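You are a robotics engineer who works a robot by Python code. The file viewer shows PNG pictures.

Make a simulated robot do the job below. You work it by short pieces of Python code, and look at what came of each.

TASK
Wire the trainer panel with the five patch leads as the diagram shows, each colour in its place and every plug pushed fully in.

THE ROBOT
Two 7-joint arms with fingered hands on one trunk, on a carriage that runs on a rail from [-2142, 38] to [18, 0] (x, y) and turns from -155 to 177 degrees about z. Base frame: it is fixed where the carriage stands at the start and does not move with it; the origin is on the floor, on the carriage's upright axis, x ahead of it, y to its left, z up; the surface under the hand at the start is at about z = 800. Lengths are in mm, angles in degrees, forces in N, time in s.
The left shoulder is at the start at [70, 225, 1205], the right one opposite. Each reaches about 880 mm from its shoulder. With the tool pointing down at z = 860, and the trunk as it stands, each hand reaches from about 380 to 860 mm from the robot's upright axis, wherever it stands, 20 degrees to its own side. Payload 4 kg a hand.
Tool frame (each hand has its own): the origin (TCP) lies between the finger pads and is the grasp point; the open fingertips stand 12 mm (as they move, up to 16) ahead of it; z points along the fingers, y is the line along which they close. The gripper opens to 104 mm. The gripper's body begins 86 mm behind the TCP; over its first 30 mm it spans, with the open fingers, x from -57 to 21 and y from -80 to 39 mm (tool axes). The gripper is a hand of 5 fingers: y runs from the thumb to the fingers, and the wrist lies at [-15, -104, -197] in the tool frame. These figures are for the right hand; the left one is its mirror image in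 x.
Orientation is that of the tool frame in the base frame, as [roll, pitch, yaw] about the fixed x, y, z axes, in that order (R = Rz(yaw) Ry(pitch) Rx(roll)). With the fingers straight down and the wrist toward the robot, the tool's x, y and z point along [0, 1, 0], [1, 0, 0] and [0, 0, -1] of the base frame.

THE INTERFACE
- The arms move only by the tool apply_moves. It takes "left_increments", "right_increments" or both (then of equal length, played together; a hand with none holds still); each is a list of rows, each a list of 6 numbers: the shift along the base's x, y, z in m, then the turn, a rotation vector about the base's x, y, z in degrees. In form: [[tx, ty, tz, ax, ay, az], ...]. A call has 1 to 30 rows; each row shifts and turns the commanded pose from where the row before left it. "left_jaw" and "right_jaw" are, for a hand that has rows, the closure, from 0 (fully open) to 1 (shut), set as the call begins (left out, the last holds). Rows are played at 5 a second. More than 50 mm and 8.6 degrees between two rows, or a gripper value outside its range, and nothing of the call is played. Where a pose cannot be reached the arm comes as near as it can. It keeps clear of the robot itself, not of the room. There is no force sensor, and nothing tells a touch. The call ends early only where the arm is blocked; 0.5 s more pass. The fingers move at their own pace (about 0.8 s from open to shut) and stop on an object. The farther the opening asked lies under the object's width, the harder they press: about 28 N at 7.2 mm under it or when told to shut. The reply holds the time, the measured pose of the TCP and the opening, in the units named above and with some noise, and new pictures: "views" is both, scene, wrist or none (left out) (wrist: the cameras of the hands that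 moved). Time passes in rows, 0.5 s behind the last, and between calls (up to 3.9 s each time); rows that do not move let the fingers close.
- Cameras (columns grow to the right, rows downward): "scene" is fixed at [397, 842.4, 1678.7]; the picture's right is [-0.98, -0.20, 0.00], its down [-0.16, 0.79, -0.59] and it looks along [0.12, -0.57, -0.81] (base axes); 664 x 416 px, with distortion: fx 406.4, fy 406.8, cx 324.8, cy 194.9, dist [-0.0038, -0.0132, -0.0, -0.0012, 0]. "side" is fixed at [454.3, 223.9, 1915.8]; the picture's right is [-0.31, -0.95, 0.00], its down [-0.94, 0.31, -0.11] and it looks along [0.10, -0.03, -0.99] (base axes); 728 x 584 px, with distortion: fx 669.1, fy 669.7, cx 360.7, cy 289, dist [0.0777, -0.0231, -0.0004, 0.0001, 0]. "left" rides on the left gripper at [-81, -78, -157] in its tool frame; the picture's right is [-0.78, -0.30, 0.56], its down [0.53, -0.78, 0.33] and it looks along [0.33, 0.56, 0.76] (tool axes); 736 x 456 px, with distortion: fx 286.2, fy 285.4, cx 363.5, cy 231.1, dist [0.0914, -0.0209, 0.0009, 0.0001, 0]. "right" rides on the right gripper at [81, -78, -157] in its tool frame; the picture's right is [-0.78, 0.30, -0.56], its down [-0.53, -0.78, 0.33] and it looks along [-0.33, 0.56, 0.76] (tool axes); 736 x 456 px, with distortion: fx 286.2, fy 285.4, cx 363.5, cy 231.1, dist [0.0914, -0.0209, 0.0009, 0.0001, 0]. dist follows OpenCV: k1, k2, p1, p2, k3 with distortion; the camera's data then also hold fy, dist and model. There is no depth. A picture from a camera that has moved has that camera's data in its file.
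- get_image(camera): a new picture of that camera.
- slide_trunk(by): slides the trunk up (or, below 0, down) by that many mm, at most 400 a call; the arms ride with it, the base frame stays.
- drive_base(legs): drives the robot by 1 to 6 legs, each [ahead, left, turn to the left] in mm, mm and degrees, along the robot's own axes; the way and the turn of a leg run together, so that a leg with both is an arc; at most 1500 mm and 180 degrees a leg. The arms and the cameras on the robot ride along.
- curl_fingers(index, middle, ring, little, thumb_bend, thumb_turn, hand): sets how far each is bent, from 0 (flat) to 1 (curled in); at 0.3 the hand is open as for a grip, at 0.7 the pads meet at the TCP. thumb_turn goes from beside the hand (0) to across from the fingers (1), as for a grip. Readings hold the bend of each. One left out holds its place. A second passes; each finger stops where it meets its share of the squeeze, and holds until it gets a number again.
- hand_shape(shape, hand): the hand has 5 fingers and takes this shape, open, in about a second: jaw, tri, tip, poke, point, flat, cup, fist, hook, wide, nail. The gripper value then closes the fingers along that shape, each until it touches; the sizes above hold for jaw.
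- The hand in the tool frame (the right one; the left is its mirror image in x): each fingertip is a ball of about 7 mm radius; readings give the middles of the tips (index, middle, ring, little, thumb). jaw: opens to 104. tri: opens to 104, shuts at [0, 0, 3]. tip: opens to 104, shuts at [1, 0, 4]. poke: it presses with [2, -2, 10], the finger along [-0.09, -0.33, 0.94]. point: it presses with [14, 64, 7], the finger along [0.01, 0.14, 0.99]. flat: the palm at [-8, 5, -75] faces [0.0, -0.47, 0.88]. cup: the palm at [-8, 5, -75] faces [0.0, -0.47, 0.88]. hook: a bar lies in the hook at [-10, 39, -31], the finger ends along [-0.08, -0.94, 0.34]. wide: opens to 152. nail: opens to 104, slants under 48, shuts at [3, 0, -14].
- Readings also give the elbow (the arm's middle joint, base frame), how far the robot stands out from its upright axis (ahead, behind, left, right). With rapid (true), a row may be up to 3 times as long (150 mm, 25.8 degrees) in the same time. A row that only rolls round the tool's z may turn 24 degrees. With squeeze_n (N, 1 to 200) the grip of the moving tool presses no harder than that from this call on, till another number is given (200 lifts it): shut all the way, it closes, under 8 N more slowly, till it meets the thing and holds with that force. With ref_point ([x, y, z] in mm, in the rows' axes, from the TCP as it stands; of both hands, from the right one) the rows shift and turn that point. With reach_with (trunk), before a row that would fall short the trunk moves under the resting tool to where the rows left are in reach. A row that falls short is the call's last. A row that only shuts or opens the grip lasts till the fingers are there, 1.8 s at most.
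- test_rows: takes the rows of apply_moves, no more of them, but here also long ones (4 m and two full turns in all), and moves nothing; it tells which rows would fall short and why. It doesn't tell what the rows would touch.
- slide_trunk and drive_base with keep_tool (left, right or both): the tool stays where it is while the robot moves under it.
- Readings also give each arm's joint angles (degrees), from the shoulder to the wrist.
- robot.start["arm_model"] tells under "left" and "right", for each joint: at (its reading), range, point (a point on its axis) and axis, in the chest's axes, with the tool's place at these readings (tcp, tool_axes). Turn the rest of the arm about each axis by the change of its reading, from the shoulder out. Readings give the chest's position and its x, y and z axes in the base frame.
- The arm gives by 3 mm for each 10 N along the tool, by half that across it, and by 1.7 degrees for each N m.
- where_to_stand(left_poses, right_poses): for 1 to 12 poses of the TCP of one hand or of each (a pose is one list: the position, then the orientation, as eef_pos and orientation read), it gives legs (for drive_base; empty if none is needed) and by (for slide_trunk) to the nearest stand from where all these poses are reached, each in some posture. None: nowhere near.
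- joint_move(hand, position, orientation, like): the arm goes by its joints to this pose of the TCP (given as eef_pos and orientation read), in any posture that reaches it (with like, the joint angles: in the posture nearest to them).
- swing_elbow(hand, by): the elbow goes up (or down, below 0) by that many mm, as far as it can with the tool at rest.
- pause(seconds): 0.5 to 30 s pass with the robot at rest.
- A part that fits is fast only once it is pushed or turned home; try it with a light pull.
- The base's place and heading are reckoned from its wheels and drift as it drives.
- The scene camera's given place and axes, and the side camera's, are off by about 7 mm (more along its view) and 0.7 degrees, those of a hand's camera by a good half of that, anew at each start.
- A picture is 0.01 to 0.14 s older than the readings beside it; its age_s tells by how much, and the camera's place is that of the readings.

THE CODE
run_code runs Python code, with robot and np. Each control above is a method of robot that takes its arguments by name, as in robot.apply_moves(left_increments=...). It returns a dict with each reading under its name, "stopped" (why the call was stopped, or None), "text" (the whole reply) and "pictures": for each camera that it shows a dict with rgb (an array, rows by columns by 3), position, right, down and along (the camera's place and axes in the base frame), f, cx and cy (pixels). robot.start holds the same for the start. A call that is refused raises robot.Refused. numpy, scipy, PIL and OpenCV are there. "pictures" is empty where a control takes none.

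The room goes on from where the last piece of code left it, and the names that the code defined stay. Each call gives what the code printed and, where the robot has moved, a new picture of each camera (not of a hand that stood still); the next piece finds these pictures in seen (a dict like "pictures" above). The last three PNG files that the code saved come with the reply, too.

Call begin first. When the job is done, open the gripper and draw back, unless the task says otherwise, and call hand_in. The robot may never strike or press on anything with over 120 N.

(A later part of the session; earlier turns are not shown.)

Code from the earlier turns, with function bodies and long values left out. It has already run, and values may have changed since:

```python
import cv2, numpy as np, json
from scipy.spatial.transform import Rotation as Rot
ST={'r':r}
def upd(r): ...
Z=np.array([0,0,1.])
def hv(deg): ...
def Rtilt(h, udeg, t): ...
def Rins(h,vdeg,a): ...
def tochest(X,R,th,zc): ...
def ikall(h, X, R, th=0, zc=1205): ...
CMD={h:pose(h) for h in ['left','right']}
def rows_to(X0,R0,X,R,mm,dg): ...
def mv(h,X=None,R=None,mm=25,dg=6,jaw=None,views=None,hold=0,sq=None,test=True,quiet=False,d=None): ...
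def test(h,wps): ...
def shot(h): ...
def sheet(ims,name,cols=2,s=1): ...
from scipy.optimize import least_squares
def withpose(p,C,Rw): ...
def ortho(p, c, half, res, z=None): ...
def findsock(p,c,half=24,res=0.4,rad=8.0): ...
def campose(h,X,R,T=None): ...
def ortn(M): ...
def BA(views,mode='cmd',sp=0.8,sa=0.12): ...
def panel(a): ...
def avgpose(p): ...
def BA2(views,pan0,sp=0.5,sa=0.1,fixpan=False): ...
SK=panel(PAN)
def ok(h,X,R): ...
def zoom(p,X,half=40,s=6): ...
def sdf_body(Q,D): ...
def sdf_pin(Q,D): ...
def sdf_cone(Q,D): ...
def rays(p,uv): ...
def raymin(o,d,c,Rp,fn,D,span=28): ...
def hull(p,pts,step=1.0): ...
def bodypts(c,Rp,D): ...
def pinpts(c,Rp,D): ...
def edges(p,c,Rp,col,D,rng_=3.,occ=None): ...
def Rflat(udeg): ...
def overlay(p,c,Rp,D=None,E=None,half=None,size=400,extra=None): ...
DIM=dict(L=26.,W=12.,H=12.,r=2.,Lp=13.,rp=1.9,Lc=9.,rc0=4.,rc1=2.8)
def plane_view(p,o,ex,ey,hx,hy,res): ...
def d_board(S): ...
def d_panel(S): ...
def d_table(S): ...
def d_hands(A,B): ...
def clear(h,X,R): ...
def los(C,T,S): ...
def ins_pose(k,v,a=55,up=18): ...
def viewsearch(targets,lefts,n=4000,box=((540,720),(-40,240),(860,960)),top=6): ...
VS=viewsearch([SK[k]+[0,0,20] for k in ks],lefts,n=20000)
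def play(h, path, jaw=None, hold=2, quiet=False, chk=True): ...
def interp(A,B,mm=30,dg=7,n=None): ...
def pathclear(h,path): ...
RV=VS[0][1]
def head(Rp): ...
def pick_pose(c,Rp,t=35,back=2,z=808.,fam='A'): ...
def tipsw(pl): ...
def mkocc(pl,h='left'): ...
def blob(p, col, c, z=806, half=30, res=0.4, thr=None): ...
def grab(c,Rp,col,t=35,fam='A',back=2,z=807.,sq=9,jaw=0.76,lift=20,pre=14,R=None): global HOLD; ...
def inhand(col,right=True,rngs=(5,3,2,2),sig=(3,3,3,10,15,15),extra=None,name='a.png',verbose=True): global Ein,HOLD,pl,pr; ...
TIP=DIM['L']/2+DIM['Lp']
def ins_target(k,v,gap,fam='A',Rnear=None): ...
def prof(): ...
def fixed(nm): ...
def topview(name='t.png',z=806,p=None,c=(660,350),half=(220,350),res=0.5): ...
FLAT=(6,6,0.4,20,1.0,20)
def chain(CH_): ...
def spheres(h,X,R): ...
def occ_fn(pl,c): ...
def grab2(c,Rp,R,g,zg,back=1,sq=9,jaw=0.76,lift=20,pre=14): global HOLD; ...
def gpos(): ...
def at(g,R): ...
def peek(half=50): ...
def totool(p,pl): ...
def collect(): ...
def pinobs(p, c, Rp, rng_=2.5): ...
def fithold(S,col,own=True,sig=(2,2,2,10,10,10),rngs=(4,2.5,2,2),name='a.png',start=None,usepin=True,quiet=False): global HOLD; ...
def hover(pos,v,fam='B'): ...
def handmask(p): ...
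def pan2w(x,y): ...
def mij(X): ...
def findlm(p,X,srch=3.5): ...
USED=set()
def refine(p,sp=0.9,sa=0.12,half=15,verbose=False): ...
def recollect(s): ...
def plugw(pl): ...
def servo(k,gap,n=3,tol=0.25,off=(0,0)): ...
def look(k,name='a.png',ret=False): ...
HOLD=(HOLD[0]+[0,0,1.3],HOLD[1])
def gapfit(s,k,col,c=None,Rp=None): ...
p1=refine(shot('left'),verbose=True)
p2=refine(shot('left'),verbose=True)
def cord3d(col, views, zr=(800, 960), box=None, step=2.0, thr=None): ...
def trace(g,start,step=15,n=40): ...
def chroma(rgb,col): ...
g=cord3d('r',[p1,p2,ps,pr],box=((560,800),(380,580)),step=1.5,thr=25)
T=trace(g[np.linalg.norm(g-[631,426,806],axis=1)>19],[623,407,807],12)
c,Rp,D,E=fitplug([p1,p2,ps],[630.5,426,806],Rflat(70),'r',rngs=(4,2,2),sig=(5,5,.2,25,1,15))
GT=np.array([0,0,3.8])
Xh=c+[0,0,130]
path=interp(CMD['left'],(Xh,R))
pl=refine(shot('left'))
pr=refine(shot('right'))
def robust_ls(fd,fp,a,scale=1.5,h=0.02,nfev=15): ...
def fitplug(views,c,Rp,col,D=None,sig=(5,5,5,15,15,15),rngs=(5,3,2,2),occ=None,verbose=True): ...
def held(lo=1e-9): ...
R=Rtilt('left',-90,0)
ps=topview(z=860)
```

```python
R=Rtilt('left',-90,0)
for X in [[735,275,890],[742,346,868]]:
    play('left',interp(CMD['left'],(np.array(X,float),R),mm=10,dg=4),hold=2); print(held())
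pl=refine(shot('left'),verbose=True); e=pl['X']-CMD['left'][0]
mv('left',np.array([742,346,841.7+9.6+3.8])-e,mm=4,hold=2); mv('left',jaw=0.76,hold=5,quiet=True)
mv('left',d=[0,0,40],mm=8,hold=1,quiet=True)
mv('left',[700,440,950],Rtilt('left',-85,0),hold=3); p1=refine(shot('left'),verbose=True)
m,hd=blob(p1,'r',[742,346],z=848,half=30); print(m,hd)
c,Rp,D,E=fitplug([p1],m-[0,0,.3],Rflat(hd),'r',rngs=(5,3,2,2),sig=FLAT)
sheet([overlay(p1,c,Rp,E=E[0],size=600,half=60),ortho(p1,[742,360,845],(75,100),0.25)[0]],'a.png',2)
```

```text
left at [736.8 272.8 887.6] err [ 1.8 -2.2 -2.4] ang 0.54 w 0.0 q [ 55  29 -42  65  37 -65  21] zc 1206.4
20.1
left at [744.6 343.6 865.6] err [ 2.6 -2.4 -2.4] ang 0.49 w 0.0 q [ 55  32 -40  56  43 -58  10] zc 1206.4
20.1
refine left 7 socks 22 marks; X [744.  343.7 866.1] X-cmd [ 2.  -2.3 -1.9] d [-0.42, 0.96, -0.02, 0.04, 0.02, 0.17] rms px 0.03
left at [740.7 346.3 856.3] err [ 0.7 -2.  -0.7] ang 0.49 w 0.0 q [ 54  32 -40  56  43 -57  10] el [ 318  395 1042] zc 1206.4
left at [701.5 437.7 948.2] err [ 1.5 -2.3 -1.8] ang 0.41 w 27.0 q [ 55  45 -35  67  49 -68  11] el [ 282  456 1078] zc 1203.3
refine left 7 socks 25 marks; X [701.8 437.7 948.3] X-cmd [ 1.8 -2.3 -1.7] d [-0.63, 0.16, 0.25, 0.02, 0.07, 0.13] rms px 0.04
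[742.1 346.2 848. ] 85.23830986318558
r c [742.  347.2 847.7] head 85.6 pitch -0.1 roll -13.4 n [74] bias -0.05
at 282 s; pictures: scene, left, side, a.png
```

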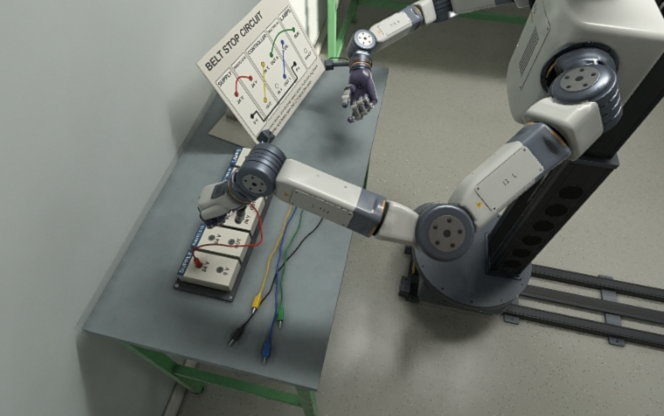

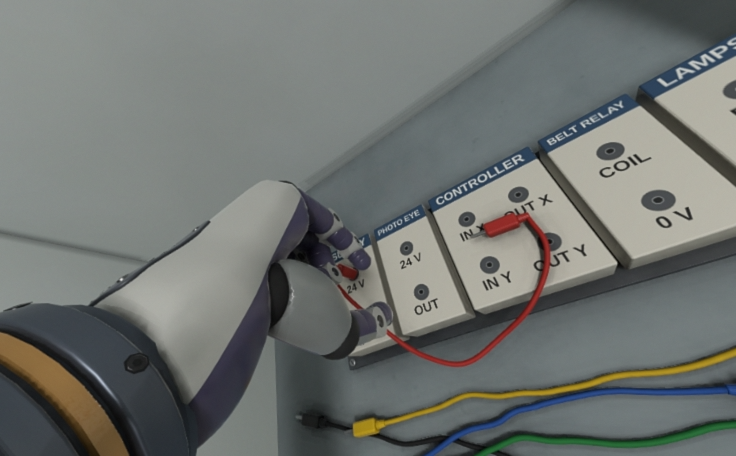

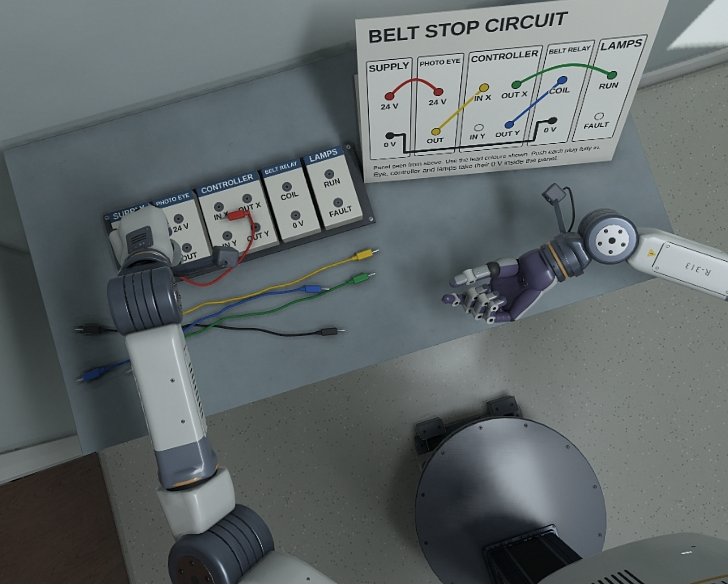

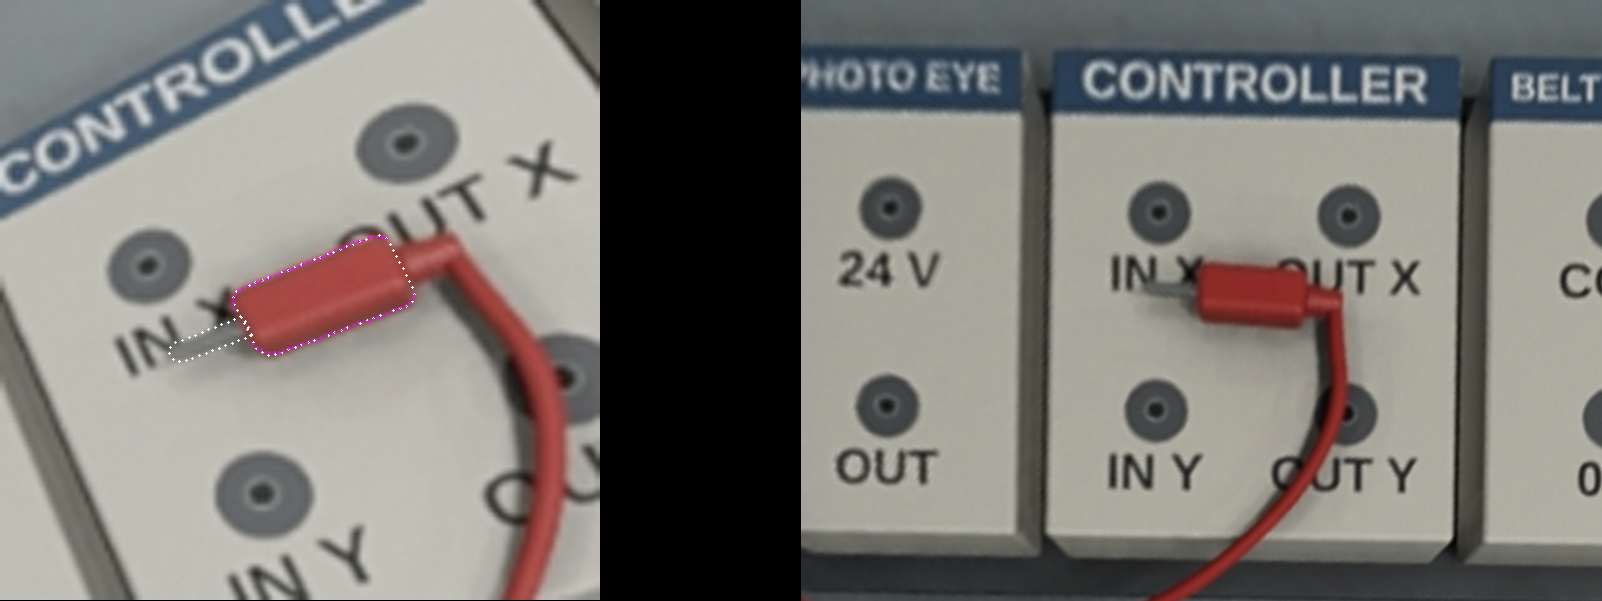

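```python
upd(robot.hand_shape(shape='nail',hand='left'))
GN=np.array([-2.3,-0.8,-14.5])
R=Rtilt('left',head(Rp)+180,-50)
T_=at(c+[0,0,60],R); path=interp(CMD['left'],T_); print(pathclear('left',path),clear('left',*at(c+[0,0,3],R)))
play('left',path,jaw=0.77,hold=1)
grab2(c,Rflat(head(Rp)),R,GN,850.6,back=4.5,sq=12,jaw=0.77,lift=18); print(held())
ims=[]; peek()
A=CMD['left']; B=at([745,360,905],Rtilt('left',-70,-5)); C=hover([750,400,872],-45)
print(pathclear('left',interp(A,B)+interp(B,C)))
play('left',interp(A,B,mm=10,dg=5),hold=1); peek()
play('left',interp(B,C,mm=10,dg=5),hold=2); peek()
sheet(ims,'b.png',4,4)
RVIEW=(VS[0][0]+[-10,-50,-20],RV)
path=interp(CMD['right'],RVIEW); print(pathclear('right',path))
```

```text
{'table': 100, 'panel': 58, 'board': 133, 'other': 141} {'table': 43, 'panel': 1, 'board': 105, 'other': 129}
left at [745.2 358.  898.9] err [ 1.4 -1.7 -1.2] ang 0.55 w 24.2 q [ 59  27 -61  63   2 -72  17] zc 1203.3
pose error [ 1.7 -2.1 -1. ] socks 17
down   24.3 [-1.7, 19.2, -13.8] [-2.2, -19.7, -15.8]
  z short by -0.2
closed 5.8 [-3.8, 8.3, -13.6] [-3.9, -13.4, -15.4]
lifted 8.5 [-4.4, 8.6, -12.9] [-2.7, -16.5, -14.1]
25.2
8.5 [[-4.4, 8.6, -12.9], [-2.7, -16.5, -14.1]]
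{'table': 66, 'panel': 24, 'board': 119, 'other': 141}
left at [746.9 362.8 887.4] err [ 2.4 -0.8 -3.4] ang 0.31 w 8.5 q [ 57  29 -40  57  24 -69  33] zc 1204.8
8.5 [[-4.4, 8.6, -12.9], [-2.7, -16.5, -14.1]]
left at [755.8 396.  889. ] err [ 1.9 -1.3 -1.9] ang 0.53 w 4.6 q [ 40  34 -19  66  33 -47  61] zc 1203.1
4.6 [[-3.2, 7.7, -13.4], [-1.5, -14.5, -15.1]]
{'table': 74, 'panel': 108, 'board': 84, 'other': 153}
at 297 s; pictures: scene, left, side, b.png
```

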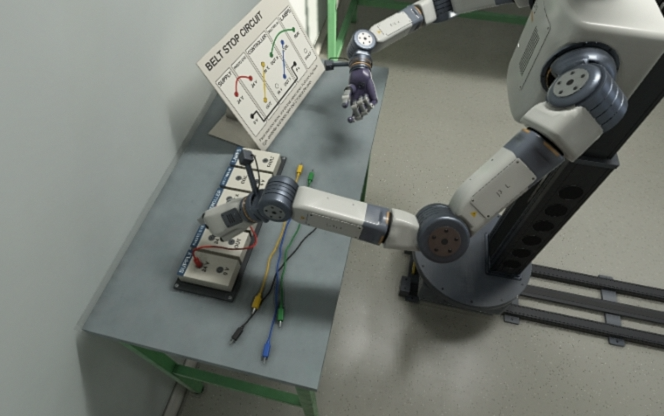

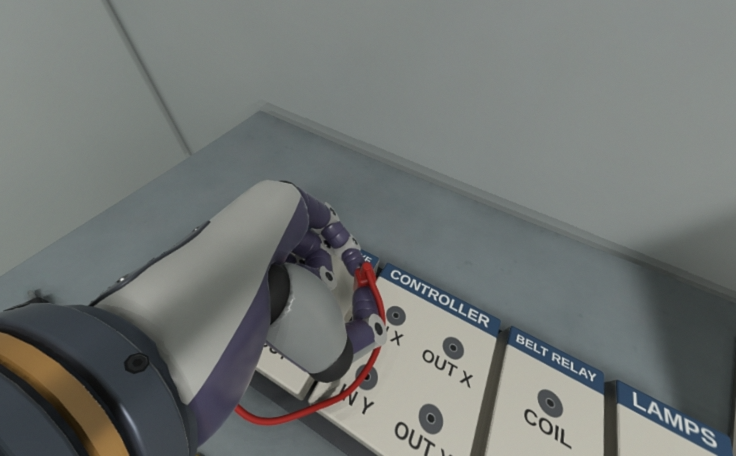

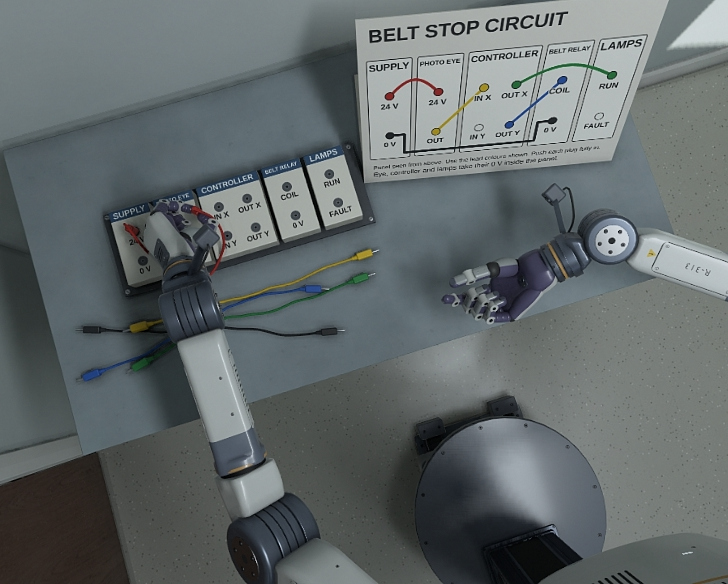

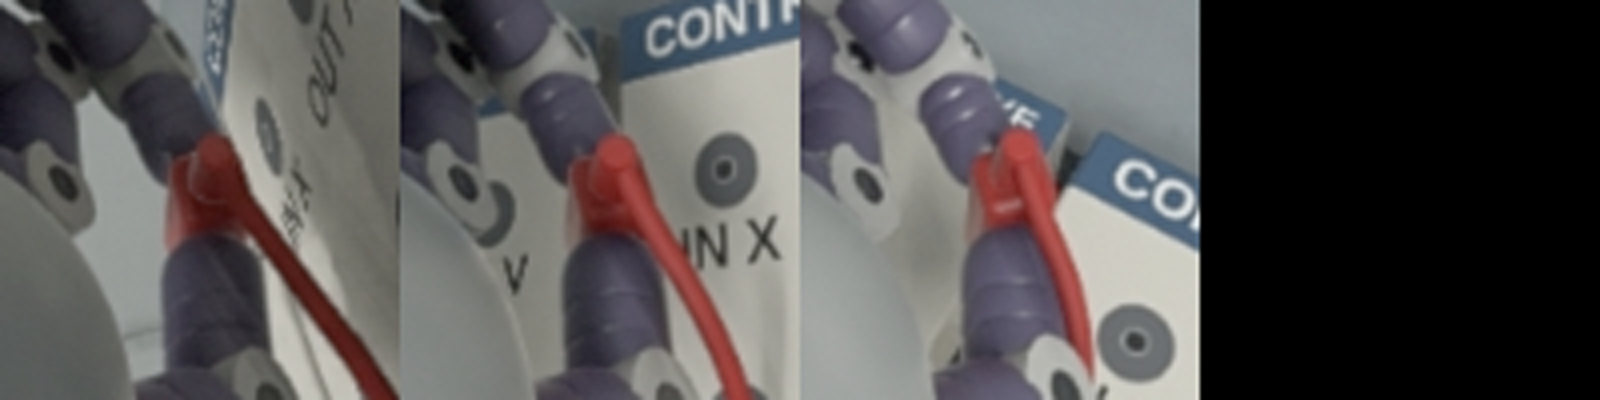

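```python
def fithold(S,col,own=False,sig=(2,2,2,10,10,10),rngs=(4,2.5,2,2),name='a.png',start=None,usepin=True,quiet=False):
    global HOLD
    c0,R0=start or HOLD; views=[s['r'] for s in S]+([S[-1]['l']] if own else []); D=DIM
    occ=occ_fn({'X':np.zeros(3),'R':np.eye(3),'tips':np.mean([s['pl']['tips'] for s in S],0)},c0); a=np.zeros(7); sg=np.r_[sig,0.2]
    un=lambda a:(c0+a[:3],R0@Rot.from_rotvec(a[3:6],degrees=True).as_matrix())
    for it,rg in enumerate(rngs):
        c,Rp=un(a); E=[edges(p,c,Rp,col,D,rg,occ) for p in views]
        RS=[(p['position'],rays(p,e),np.linalg.norm(p['position']-c)/p['f']) for p,e in zip(views,E) if len(e)]
        PO=[pinobs(p,c,Rp) if (it>=1 and usepin) else None for p in views]
        def fd(a):
            c,Rp=un(a); return np.concatenate([(raymin(o,d,c,Rp,sdf_body,D)/m-a[6])/0.3 for o,d,m in RS]+[np.repeat((c+Rp[:,0]*o['t']-o['X'])@o['n']/0.3,8) for o in PO if o])
        f=robust_ls(fd,lambda a:2*a/sg,a); a=f.x
    c,Rp=un(a); HOLD=(c,Rp); tp=np.mean([s['pl']['tips'] for s in S],0)[[0,4]]
    cov=np.linalg.inv(f.jac.T@f.jac)*4; Jt=np.array([((un(a+e*.01)[0]+un(a+e*.01)[1][:,0]*TIP)-(c+Rp[:,0]*TIP))/.01 for e in np.eye(7)]).T
    if not quiet: print('hold',c,Rp[:,0].round(3).tolist(),'tip',c+Rp[:,0]*TIP,'sd',np.sqrt(np.diag(Rp.T@Jt@cov@Jt.T@Rp)).round(2).tolist(),'n',[len(e) for e in E],'marks',[s['n'] for s in S],'pin',[None if not o else (round(float(o['m']),2),round(float(o['w']),1)) for o in PO],'tips in plug',((tp-c)@Rp).round(1).tolist())
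    if name: sheet([overlay(p,c,Rp,E=e,size=450) for p,e in zip(views,E)],name,min(4,len(views)))
    return c,Rp
play('right',interp(CMD['right'],RVIEW),hold=2)
S=[]
for v in [-70,-35,0]:
    T_=hover([755,400,866],v); print(clear('left',*T_)); play('left',interp(CMD['left'],T_,mm=10,dg=6),hold=4); S.append(collect())
fithold(S,'r')
```

```text
right at [569.8 219.7 934.1] err [ 1.1 -1.2  0.6] ang 0.28 w 25.3 q [ 55   4 -69  58 -58  50 -54] zc 1203.1
{'table': 83, 'panel': 41, 'board': 269, 'other': 213}
left at [758.2 394.1 883.2] err [ 0.9 -1.8 -1.7] ang 0.22 w 4.6 q [ 50  33 -19  42  70 -49   8] zc 1203.1
{'table': 83, 'panel': 41, 'board': 250, 'other': 124}
left at [761.6 396.7 882. ] err [ 2.3 -1.3 -2.9] ang 0.51 w 4.6 q [ 39  32 -20  67  19 -50  78] zc 1203.1
{'table': 83, 'panel': 41, 'board': 219, 'other': 55}
left at [760.4 398.9 883.8] err [ 0.8 -1.9 -1.1] ang 0.34 w 3.8 q [ 43  18 -18  62 -18 -72 114] zc 1203.1
hold [-2.  -2.7 -7.6] [0.654, 0.001, 0.756] tip [15.6 -2.7 12.8] sd [0.2, 0.39, 0.28] n [35, 53, 21] marks [(34, 12), (13, 12), (14, 13)] pin [(-0.1, 5.6), (0.4, 6.2), (-0.65, 7.1)] tips in plug [[-5.4, -10.2, 3.3], [-5.2, 12.1, 3.7]]
at 305 s; pictures: scene, right, left, side, a.png
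```

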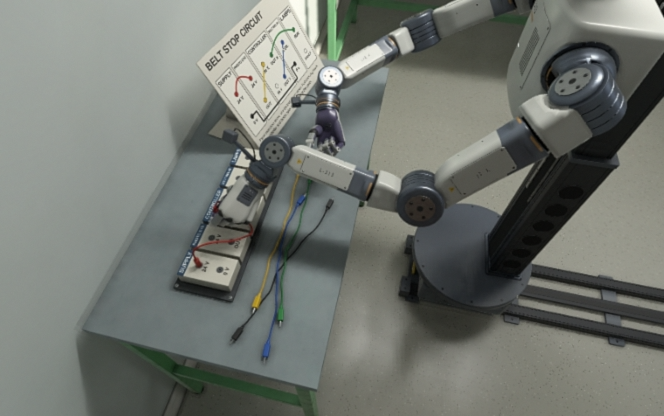

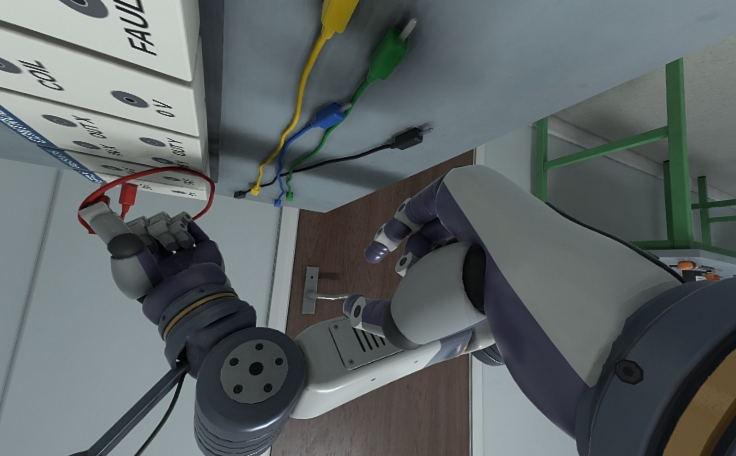

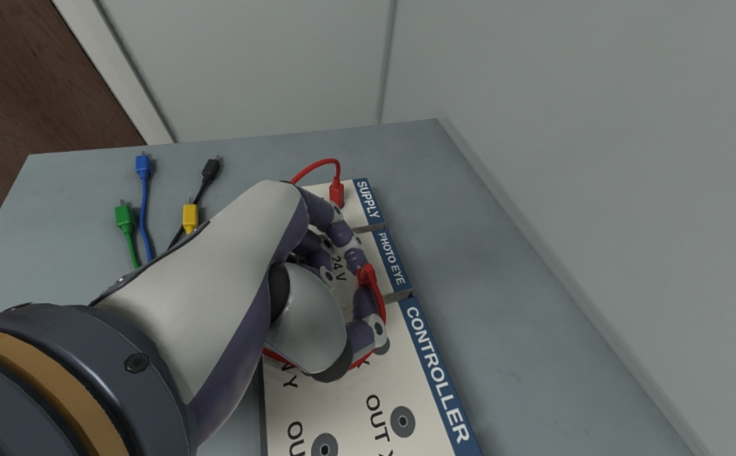

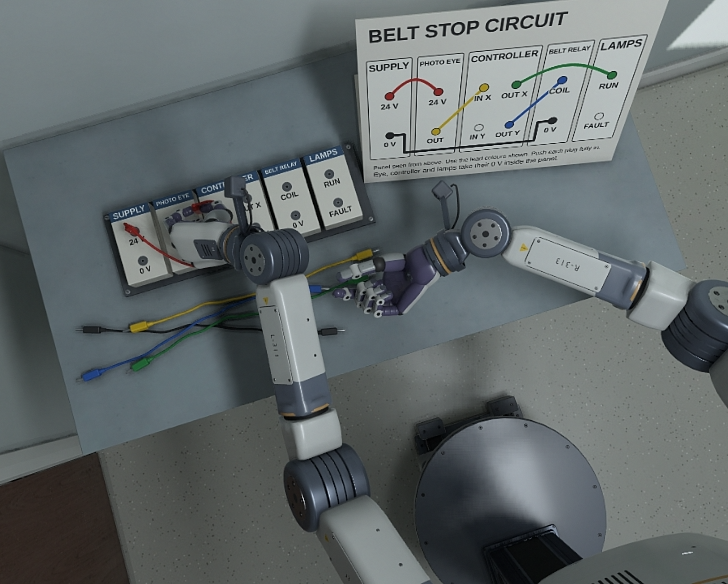

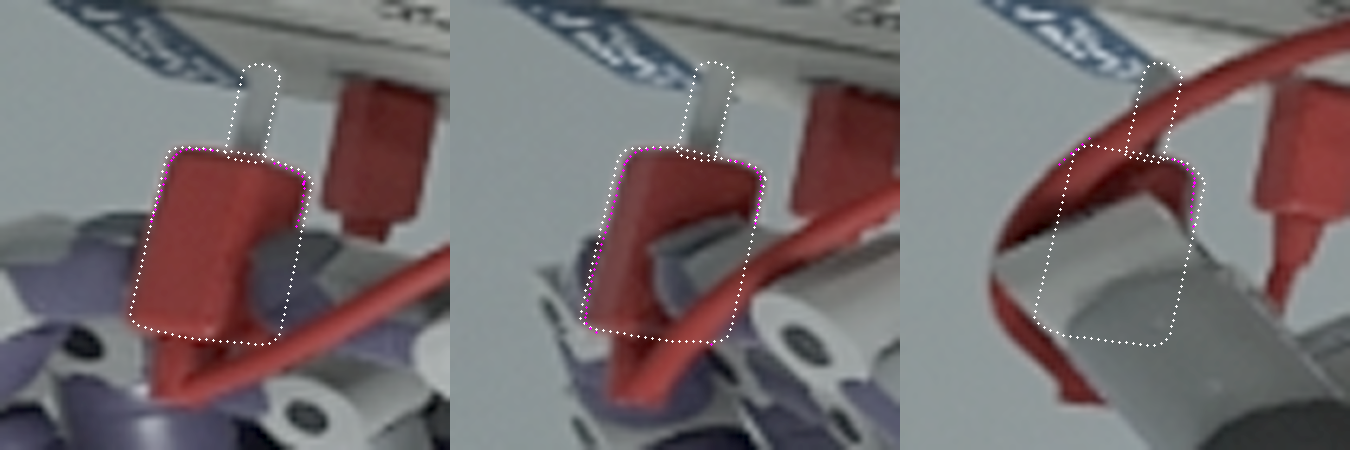

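```python
S=[]
for v in [-85,-52,-22]:
    T_=hover([745,400,882],v); play('left',interp(CMD['left'],T_,mm=10,dg=7),hold=4); S.append(collect())
fithold(S,'r')
```

```text
left at [748.9 394.3 899.6] err [ 0.9 -2.5 -2.3] ang 0.46 w 2.5 q [ 65  30 -18  17  80 -62 -21] zc 1203.5
left at [751.8 396.7 900.2] err [ 2.6 -2.2 -1.7] ang 0.27 w 2.5 q [ 42  39 -25  64  48 -44  52] zc 1202.6
left at [750.  398.6 899.6] err [ 0.8 -2.6 -2.3] ang 0.26 w 2.9 q [ 38  30 -21  73   5 -60  96] zc 1202.6
hold [-1.5 -2.5 -6.8] [0.672, -0.033, 0.74] tip [16.6 -3.3 13.2] sd [0.18, 0.66, 0.57] n [34, 54, 45] marks [(35, 11), (23, 14), (14, 13)] pin [None, None, None] tips in plug [[-5.3, -9.0, 3.1], [-5.9, 12.8, 2.0]]
at 312 s; pictures: scene, left, side, a.png
```

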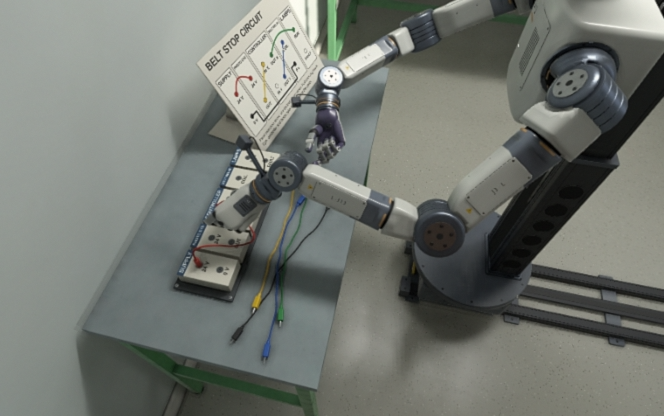

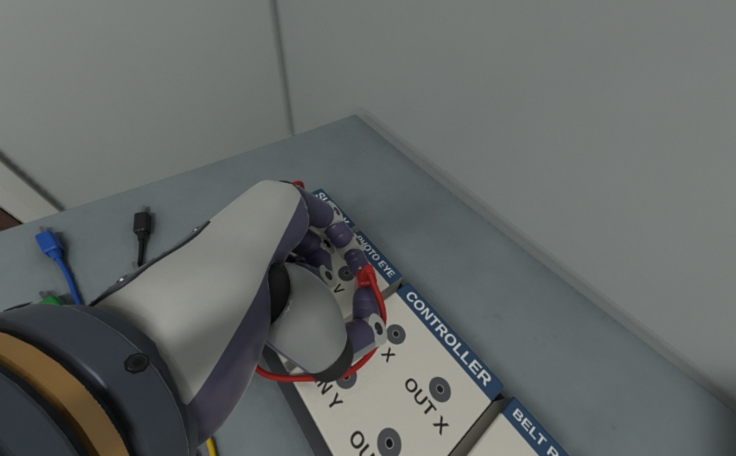

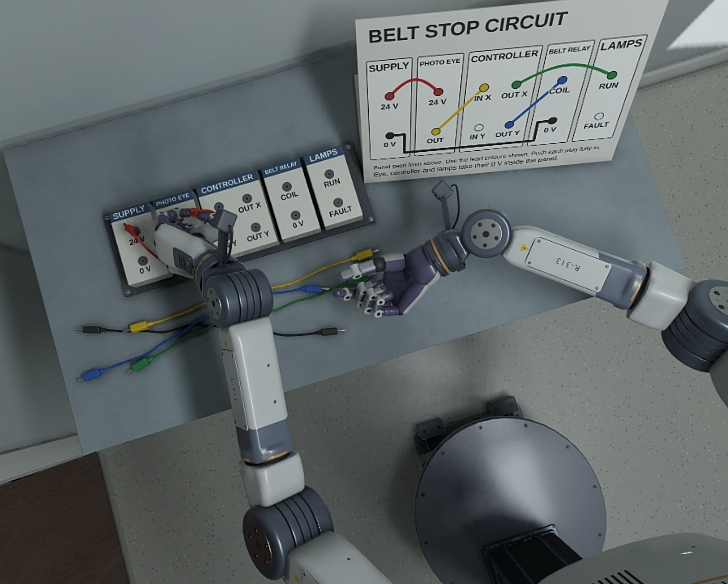

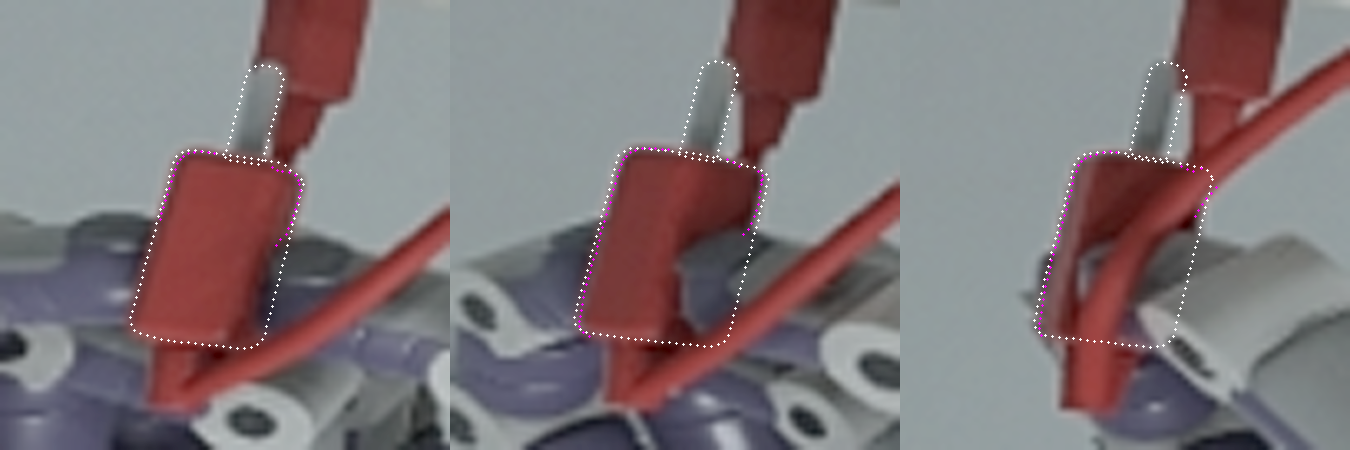

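```python
def d_plugs(X,R,ks=None):
    S_=spheres('left',X,R); o={}
    for k in (ks or USED):
        v=S_[:,:3]-SK[k]; o[k]=round(float((np.hypot(np.hypot(v[:,0],v[:,1]),v[:,2]-np.clip(v[:,2],0,30))-S_[:,3]-7.5).min()))
    return o
for v in [-30,-20,-10,0]: print(v,d_plugs(*hover(SK['P24']+[0,0,-14],v)),clear('left',*hover(SK['P24']+[0,0,-14],v)))
T_=hover(SK['P24']+[0,0,7],-18)
play('left',interp(CMD['left'],(T_[0]+[0,0,15],T_[1]),mm=10,dg=6),hold=1); mv('left',*T_,mm=5,hold=4)
servo('P24',3.5,n=2,tol=.35); s=look('P24')
```

```text
-30 {'S24': 9} {'table': 46, 'panel': 4, 'board': 281, 'other': 134}
-20 {'S24': 7} {'table': 46, 'panel': 4, 'board': 277, 'other': 107}
-10 {'S24': 10} {'table': 46, 'panel': 4, 'board': 250, 'other': 82}
0 {'S24': 16} {'table': 46, 'panel': 4, 'board': 222, 'other': 63}
left at [771.7 436.9 882.3] err [ 1.  -3.3 -2.5] ang 0.47 w 2.9 q [ 41  29 -20  63   0 -54  98] zc 1202.6
left at [772.1 439.6 868.5] err [ 1.4 -0.6 -1.3] ang 0.62 w 3.0 q [ 41  29 -22  60  -1 -51 100] el [282 383 991] zc 1205.8
  tip-socket [1.54, -0.97, 5.16] axis [-0.006, 0.009] marks 8
  tip-socket [0.06, -0.06, 4.0] axis [-0.004, 0.008] marks 9
  model tip [0.06, -0.06, 4.0] right pin off None w 3.0 [[-5.1, 6.7, -11.9], [-2.9, -14.6, -14.0]] (9, 13)
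at 316 s; pictures: scene, left, side, a.png
```

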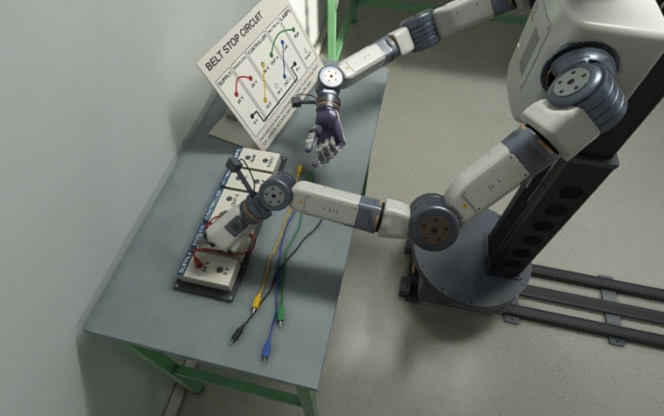

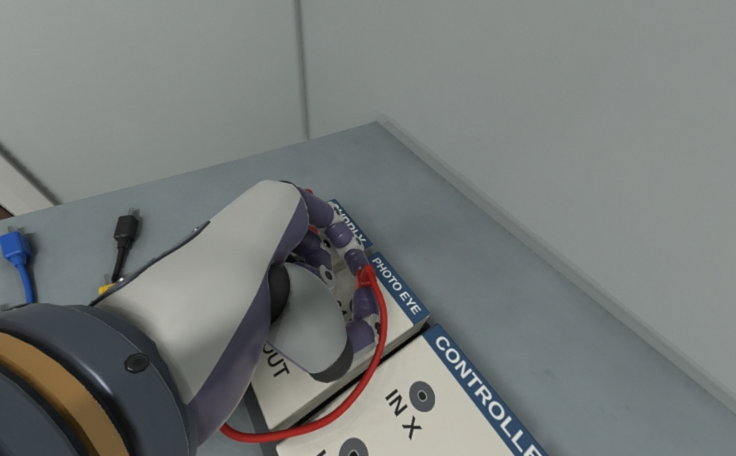

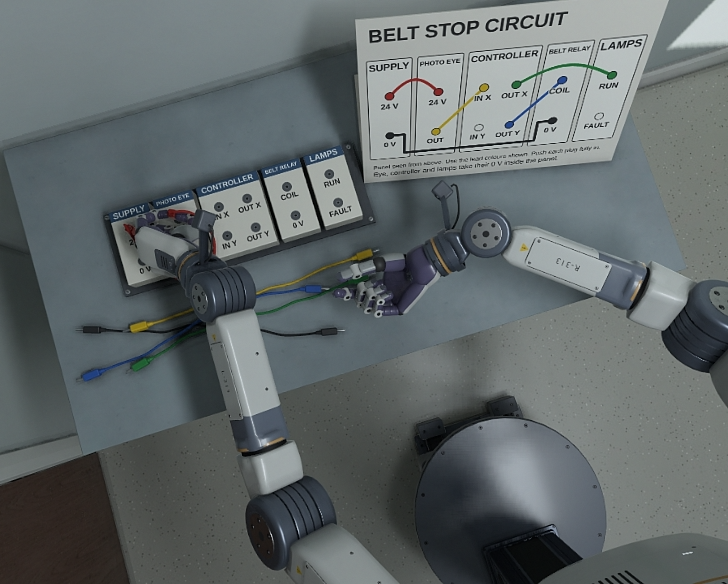

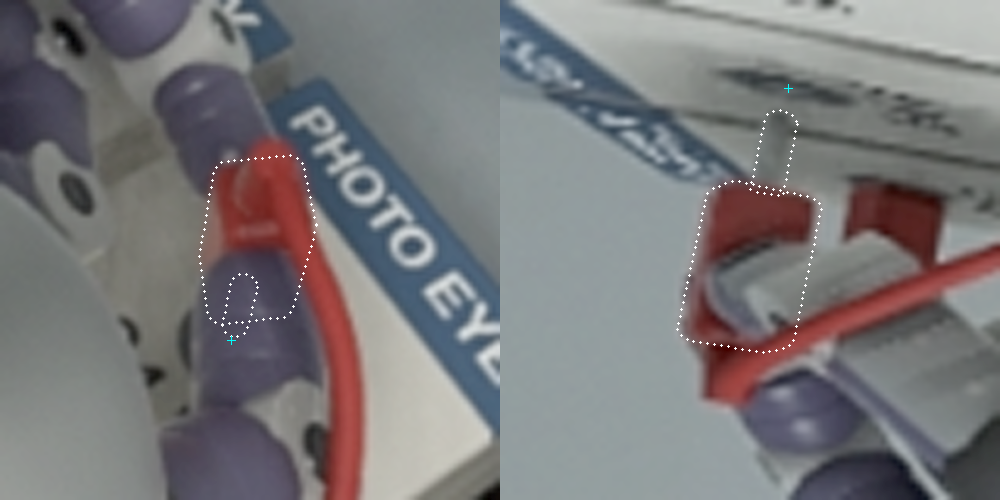

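```python
IM=[]
for dz in [3.5,3,3]:
    mv('left',d=[0,0,-dz],mm=1.5,hold=3,quiet=True); s,ims=look('P24',ret=True); g,im=gapfit(s,'P24','r'); IM.append(im)
sheet(IM,'a.png',3)
```

```text
model tip [0.02, 0.15, 0.44] right pin off (np.float64(0.05), [0.96, -0.27, -0.01]) w 3.0 [[-5.1, 6.7, -11.9], [-2.9, -14.6, -14.0]] (9, 13)
    gap 14.6 foot xy [0.3 0. ] axis [0.01, 0.0] slip [0.  0.  0.2] X-cmd [ 1.7 -1.  -1.4] n 43
  model tip [0.67, -0.21, -2.23] right pin off None w 3.0 [[-5.1, 6.7, -11.9], [-2.9, -14.6, -14.0]] (9, 12)
    gap 12.1 foot xy [ 0.5 -0.2] axis [-0.01, 0.01] slip [-0.2  0.   0.3] X-cmd [ 2.3 -1.3 -1.1] n 42
  model tip [-0.02, -0.49, -4.13] right pin off None w 2.9 [[-5.1, 6.7, -11.9], [-2.9, -14.6, -14.0]] (10, 13)
    gap 10.8 foot xy [ 0.1 -0.5] axis [-0.0, 0.01] slip [0.1 0.  1. ] X-cmd [ 1.6 -1.6  0. ] n 41
at 320 s; pictures: scene, left, side, a.png
```

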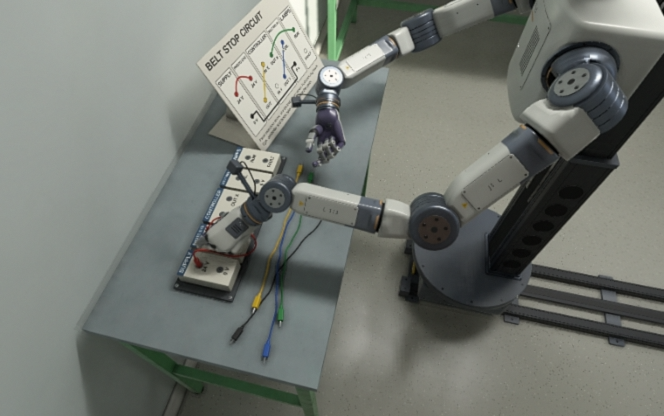

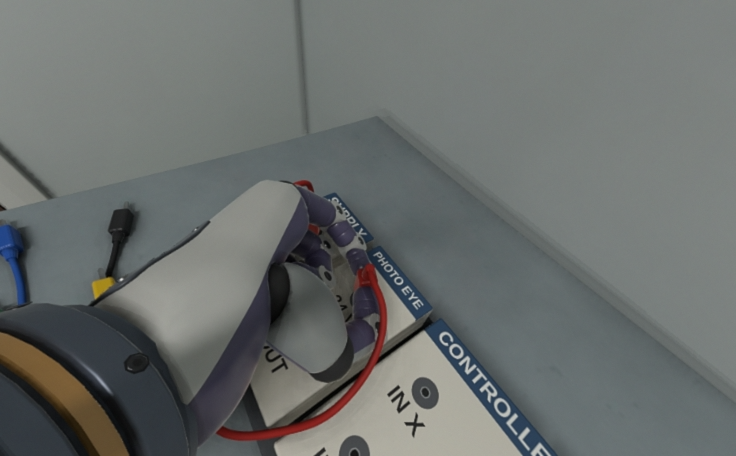

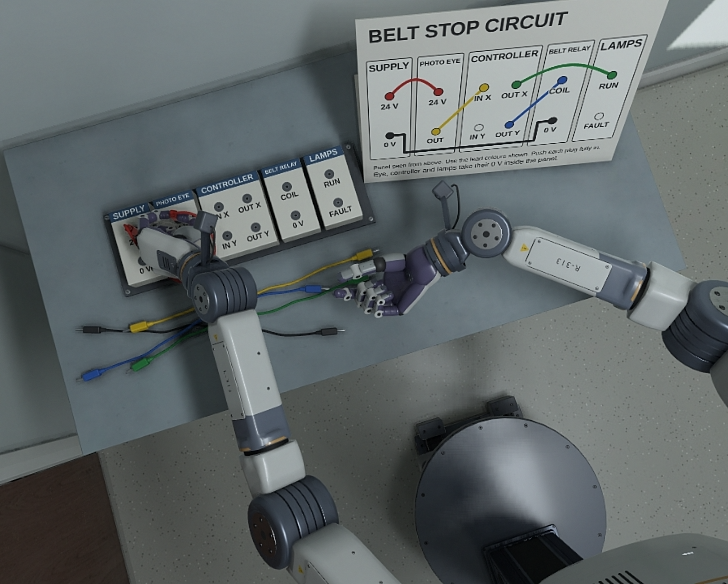

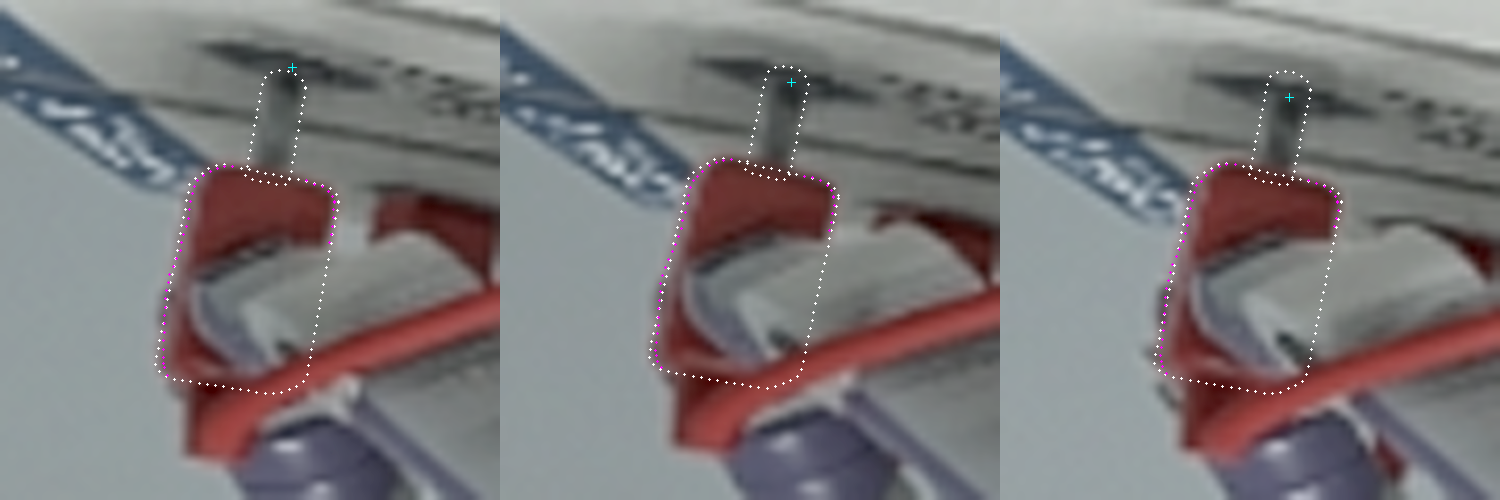

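```python
def pushhome(k,col,maxsteps=8,step=3,sq=20,maxdef=10,name='a.png'):
    global s
    mv('left',jaw=1.0,sq=sq,hold=2,quiet=True); IM=[]; gl=None
    for i in range(maxsteps):
        mv('left',d=[0,0,-step],mm=1.5,hold=3,quiet=True); s=collect(); g,im=gapfit(s,k,col); IM.append(im)
        df=s['pl']['X'][2]-CMD['left'][0][2]
        if (g<1.5 and gl is not None and gl<1.5) or df>maxdef or held()<16: break
        if g<1.5: step=2
        gl=g
    print('tips',ST['r']['left_fingertips'],held())
    sheet(IM[-4:],name,4); return g
pushhome('P24','r')
```

```text
gap 7.0 foot xy [-0.1  0.2] axis [0.02, 0.01] slip [-0.2  0.   0.3] X-cmd [ 1.5 -0.8 -0.1] n 41
    gap 6.6 foot xy [-0.1  0.3] axis [0.02, 0.0] slip [-0.2  0.   0.5] X-cmd [ 1.4 -0.7  2.2] n 41
    gap 5.9 foot xy [-0.2  0.5] axis [0.03, 0.0] slip [-0.3  0.   0.7] X-cmd [ 1.3 -0.5  4.3] n 40
    gap 6.8 foot xy [-0.8  0.5] axis [0.02, 0.0] slip [-0.7  0.1  2.9] X-cmd [ 1.2 -0.6  6.1] n 37
    gap 3.4 foot xy [-0.7  0.7] axis [0.02, -0.0] slip [-0.6  0.1  3.5] X-cmd [ 1.2 -0.3  5.1] n 37
    gap 2.3 foot xy [-0.7  0.5] axis [0.02, 0.0] slip [-0.6  0.1  3.2] X-cmd [ 1.3 -0.5  7.3] n 37
    gap 0.3 foot xy [0.4 0.5] axis [0.02, 0.01] slip [0.2 0.  1.5] X-cmd [ 1.6 -0.5 10. ] n 39
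tips [[-4.8, 7.2, -12.1], [7.1, -2.5, -59.0], [24.8, -4.4, -65.0], [36.2, -5.0, -69.1], [-3.6, -14.5, -13.5]] 21.8
at 328 s; pictures: scene, left, side, a.png
```

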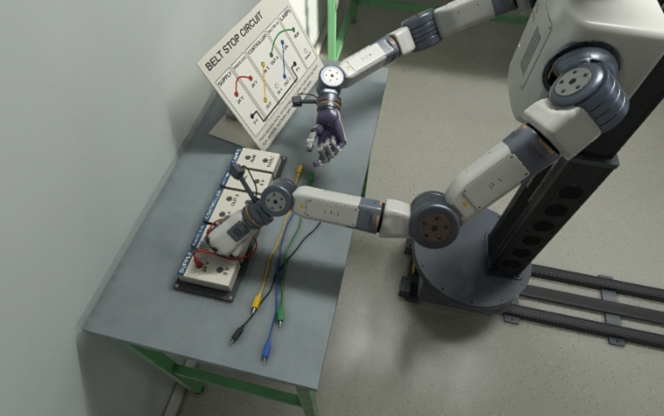

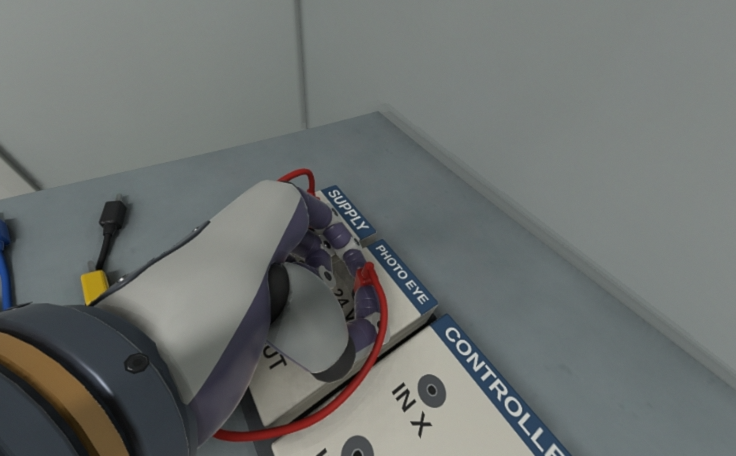

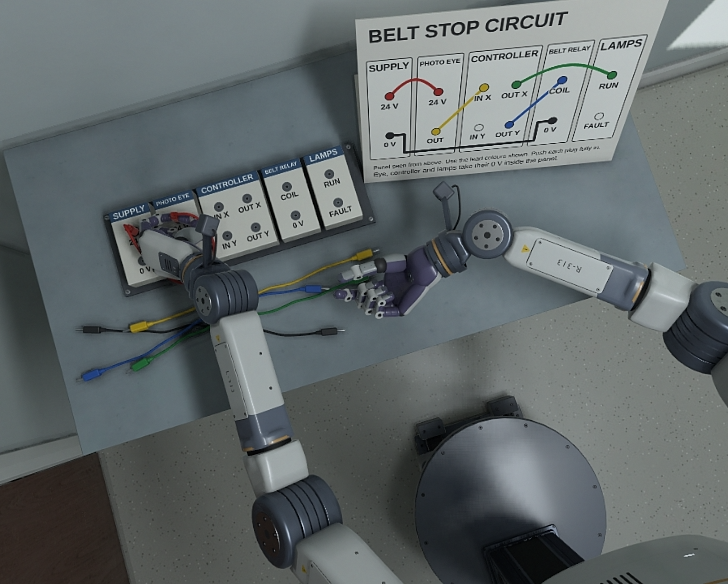

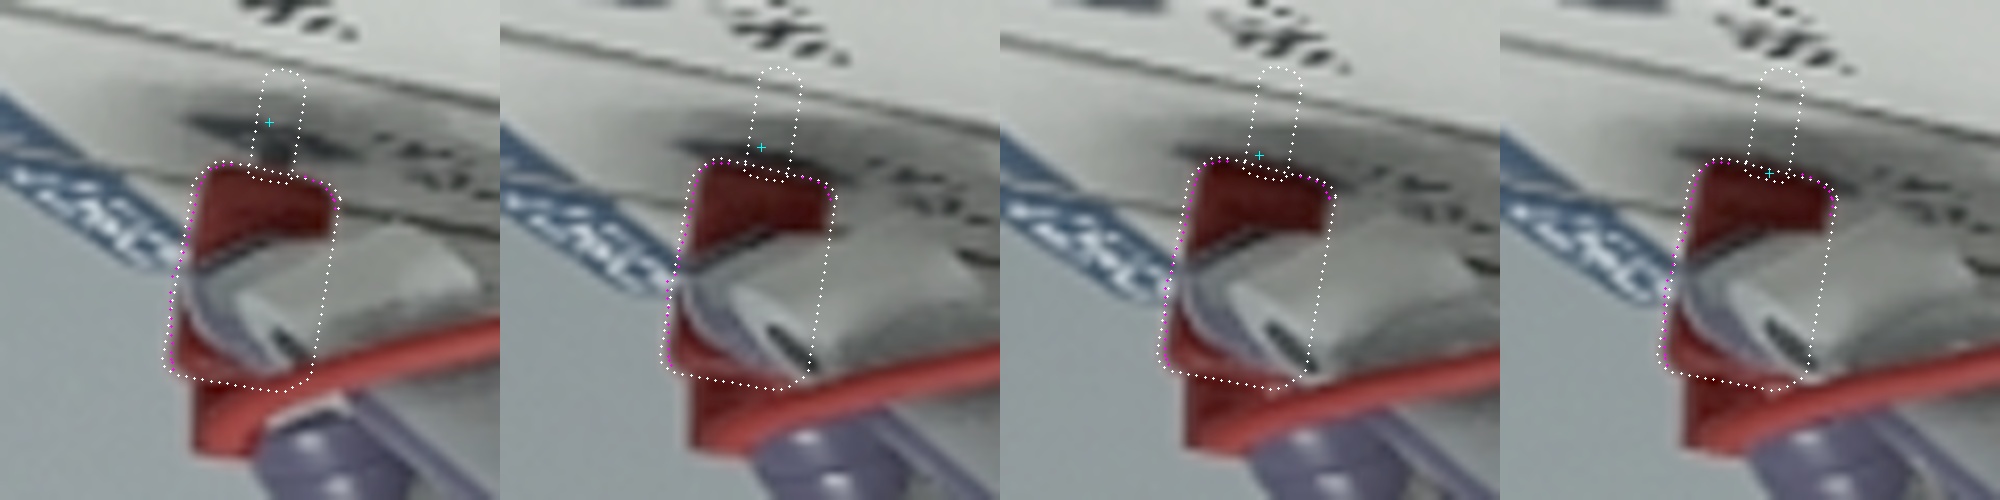

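```python
def release(k,col,jaw=0.8,back=35,up=(-30,0,60),pull=2.2):
    global s
    dz=s['pl']['X'][2]-CMD['left'][0][2]+1.2
    mv('left',d=[0,0,dz+pull],mm=2,hold=3,quiet=True); s=collect(); g,im=gapfit(s,k,col)
    mv('left',d=[0,0,-pull],hold=1,quiet=True); mv('left',jaw=jaw,hold=5,quiet=True)
    Rl=CMD['left'][1]; mv('left',d=-Rl[:,2]*back,mm=7,hold=1,quiet=True); mv('left',d=up,mm=12,hold=2,quiet=True)
    USED.add(k); return im
im=release('P24','r')
def plugcheck(p,k,col,size=450):
    best=None
    for yaw in [0,30,60]:
        Rp=np.column_stack([-Z,hv(yaw),np.cross(-Z,hv(yaw))])
        c,R2,D,E=fitplug([p],SK[k]+[0,0,13.3],Rp,col,rngs=(3,2,2),sig=(.15,.15,3,15,1,1),verbose=False)
        r_=np.abs(raymin(p['position'],rays(p,E[0]),c,R2,sdf_body,DIM)) if len(E[0]) else np.array([9]); sc_=(r_<0.4).sum()
        if best is None or sc_>best[0]: best=(sc_,c,R2,E[0])
    sc_,c,R2,E=best; print(k,col,'gap %.2f'%(c[2]-13-SK[k][2]),'good edges',sc_,'of',len(E),'dist %.0f'%np.linalg.norm(p['position']-c))
    return overlay(p,c,R2,E=E,size=size,extra=[SK[k]])
pr=refine(shot('right'),verbose=True)
sheet([im,plugcheck(pr,'P24','r'),plugcheck(pr,'S24','r')],'a.png',3)
mv('right',VS[0][0]+[-70,-200,0],RV)
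mv('left',[560,560,1020],Rtilt('left',-60,0),hold=3)
```

```text
gap 0.7 foot xy [ 0.2 -0.2] axis [-0.0, 0.01] slip [-0.2  0.   0.2] X-cmd [ 2.  -1.2 -1.8] n 41
refine right 5 socks 7 marks; X [569.9 218.9 933.5] X-cmd [ 1.2 -2.1  0. ] d [1.02, -0.54, -0.68, 0.05, 0.01, -0.05] rms px 0.08
P24 r gap 1.07 good edges 51 of 57 dist 413
S24 r gap 0.76 good edges 36 of 45 dist 483
right at [506.3  70.6 953.3] err [-2.4 -0.3 -0.2] ang 0.21 w 25.3 q [ 50  32 -68  91 -56  48 -48] el [ 297 -390 1018] zc 1204.5
left at [ 561.8  558.  1017.2] err [ 1.8 -2.  -2.8] ang 0.22 w 21.7 q [ 37  69 -19  91  51 -79  36] el [ 160  541 1113] zc 1203.5
at 341 s; pictures: scene, right, left, side, a.png
```

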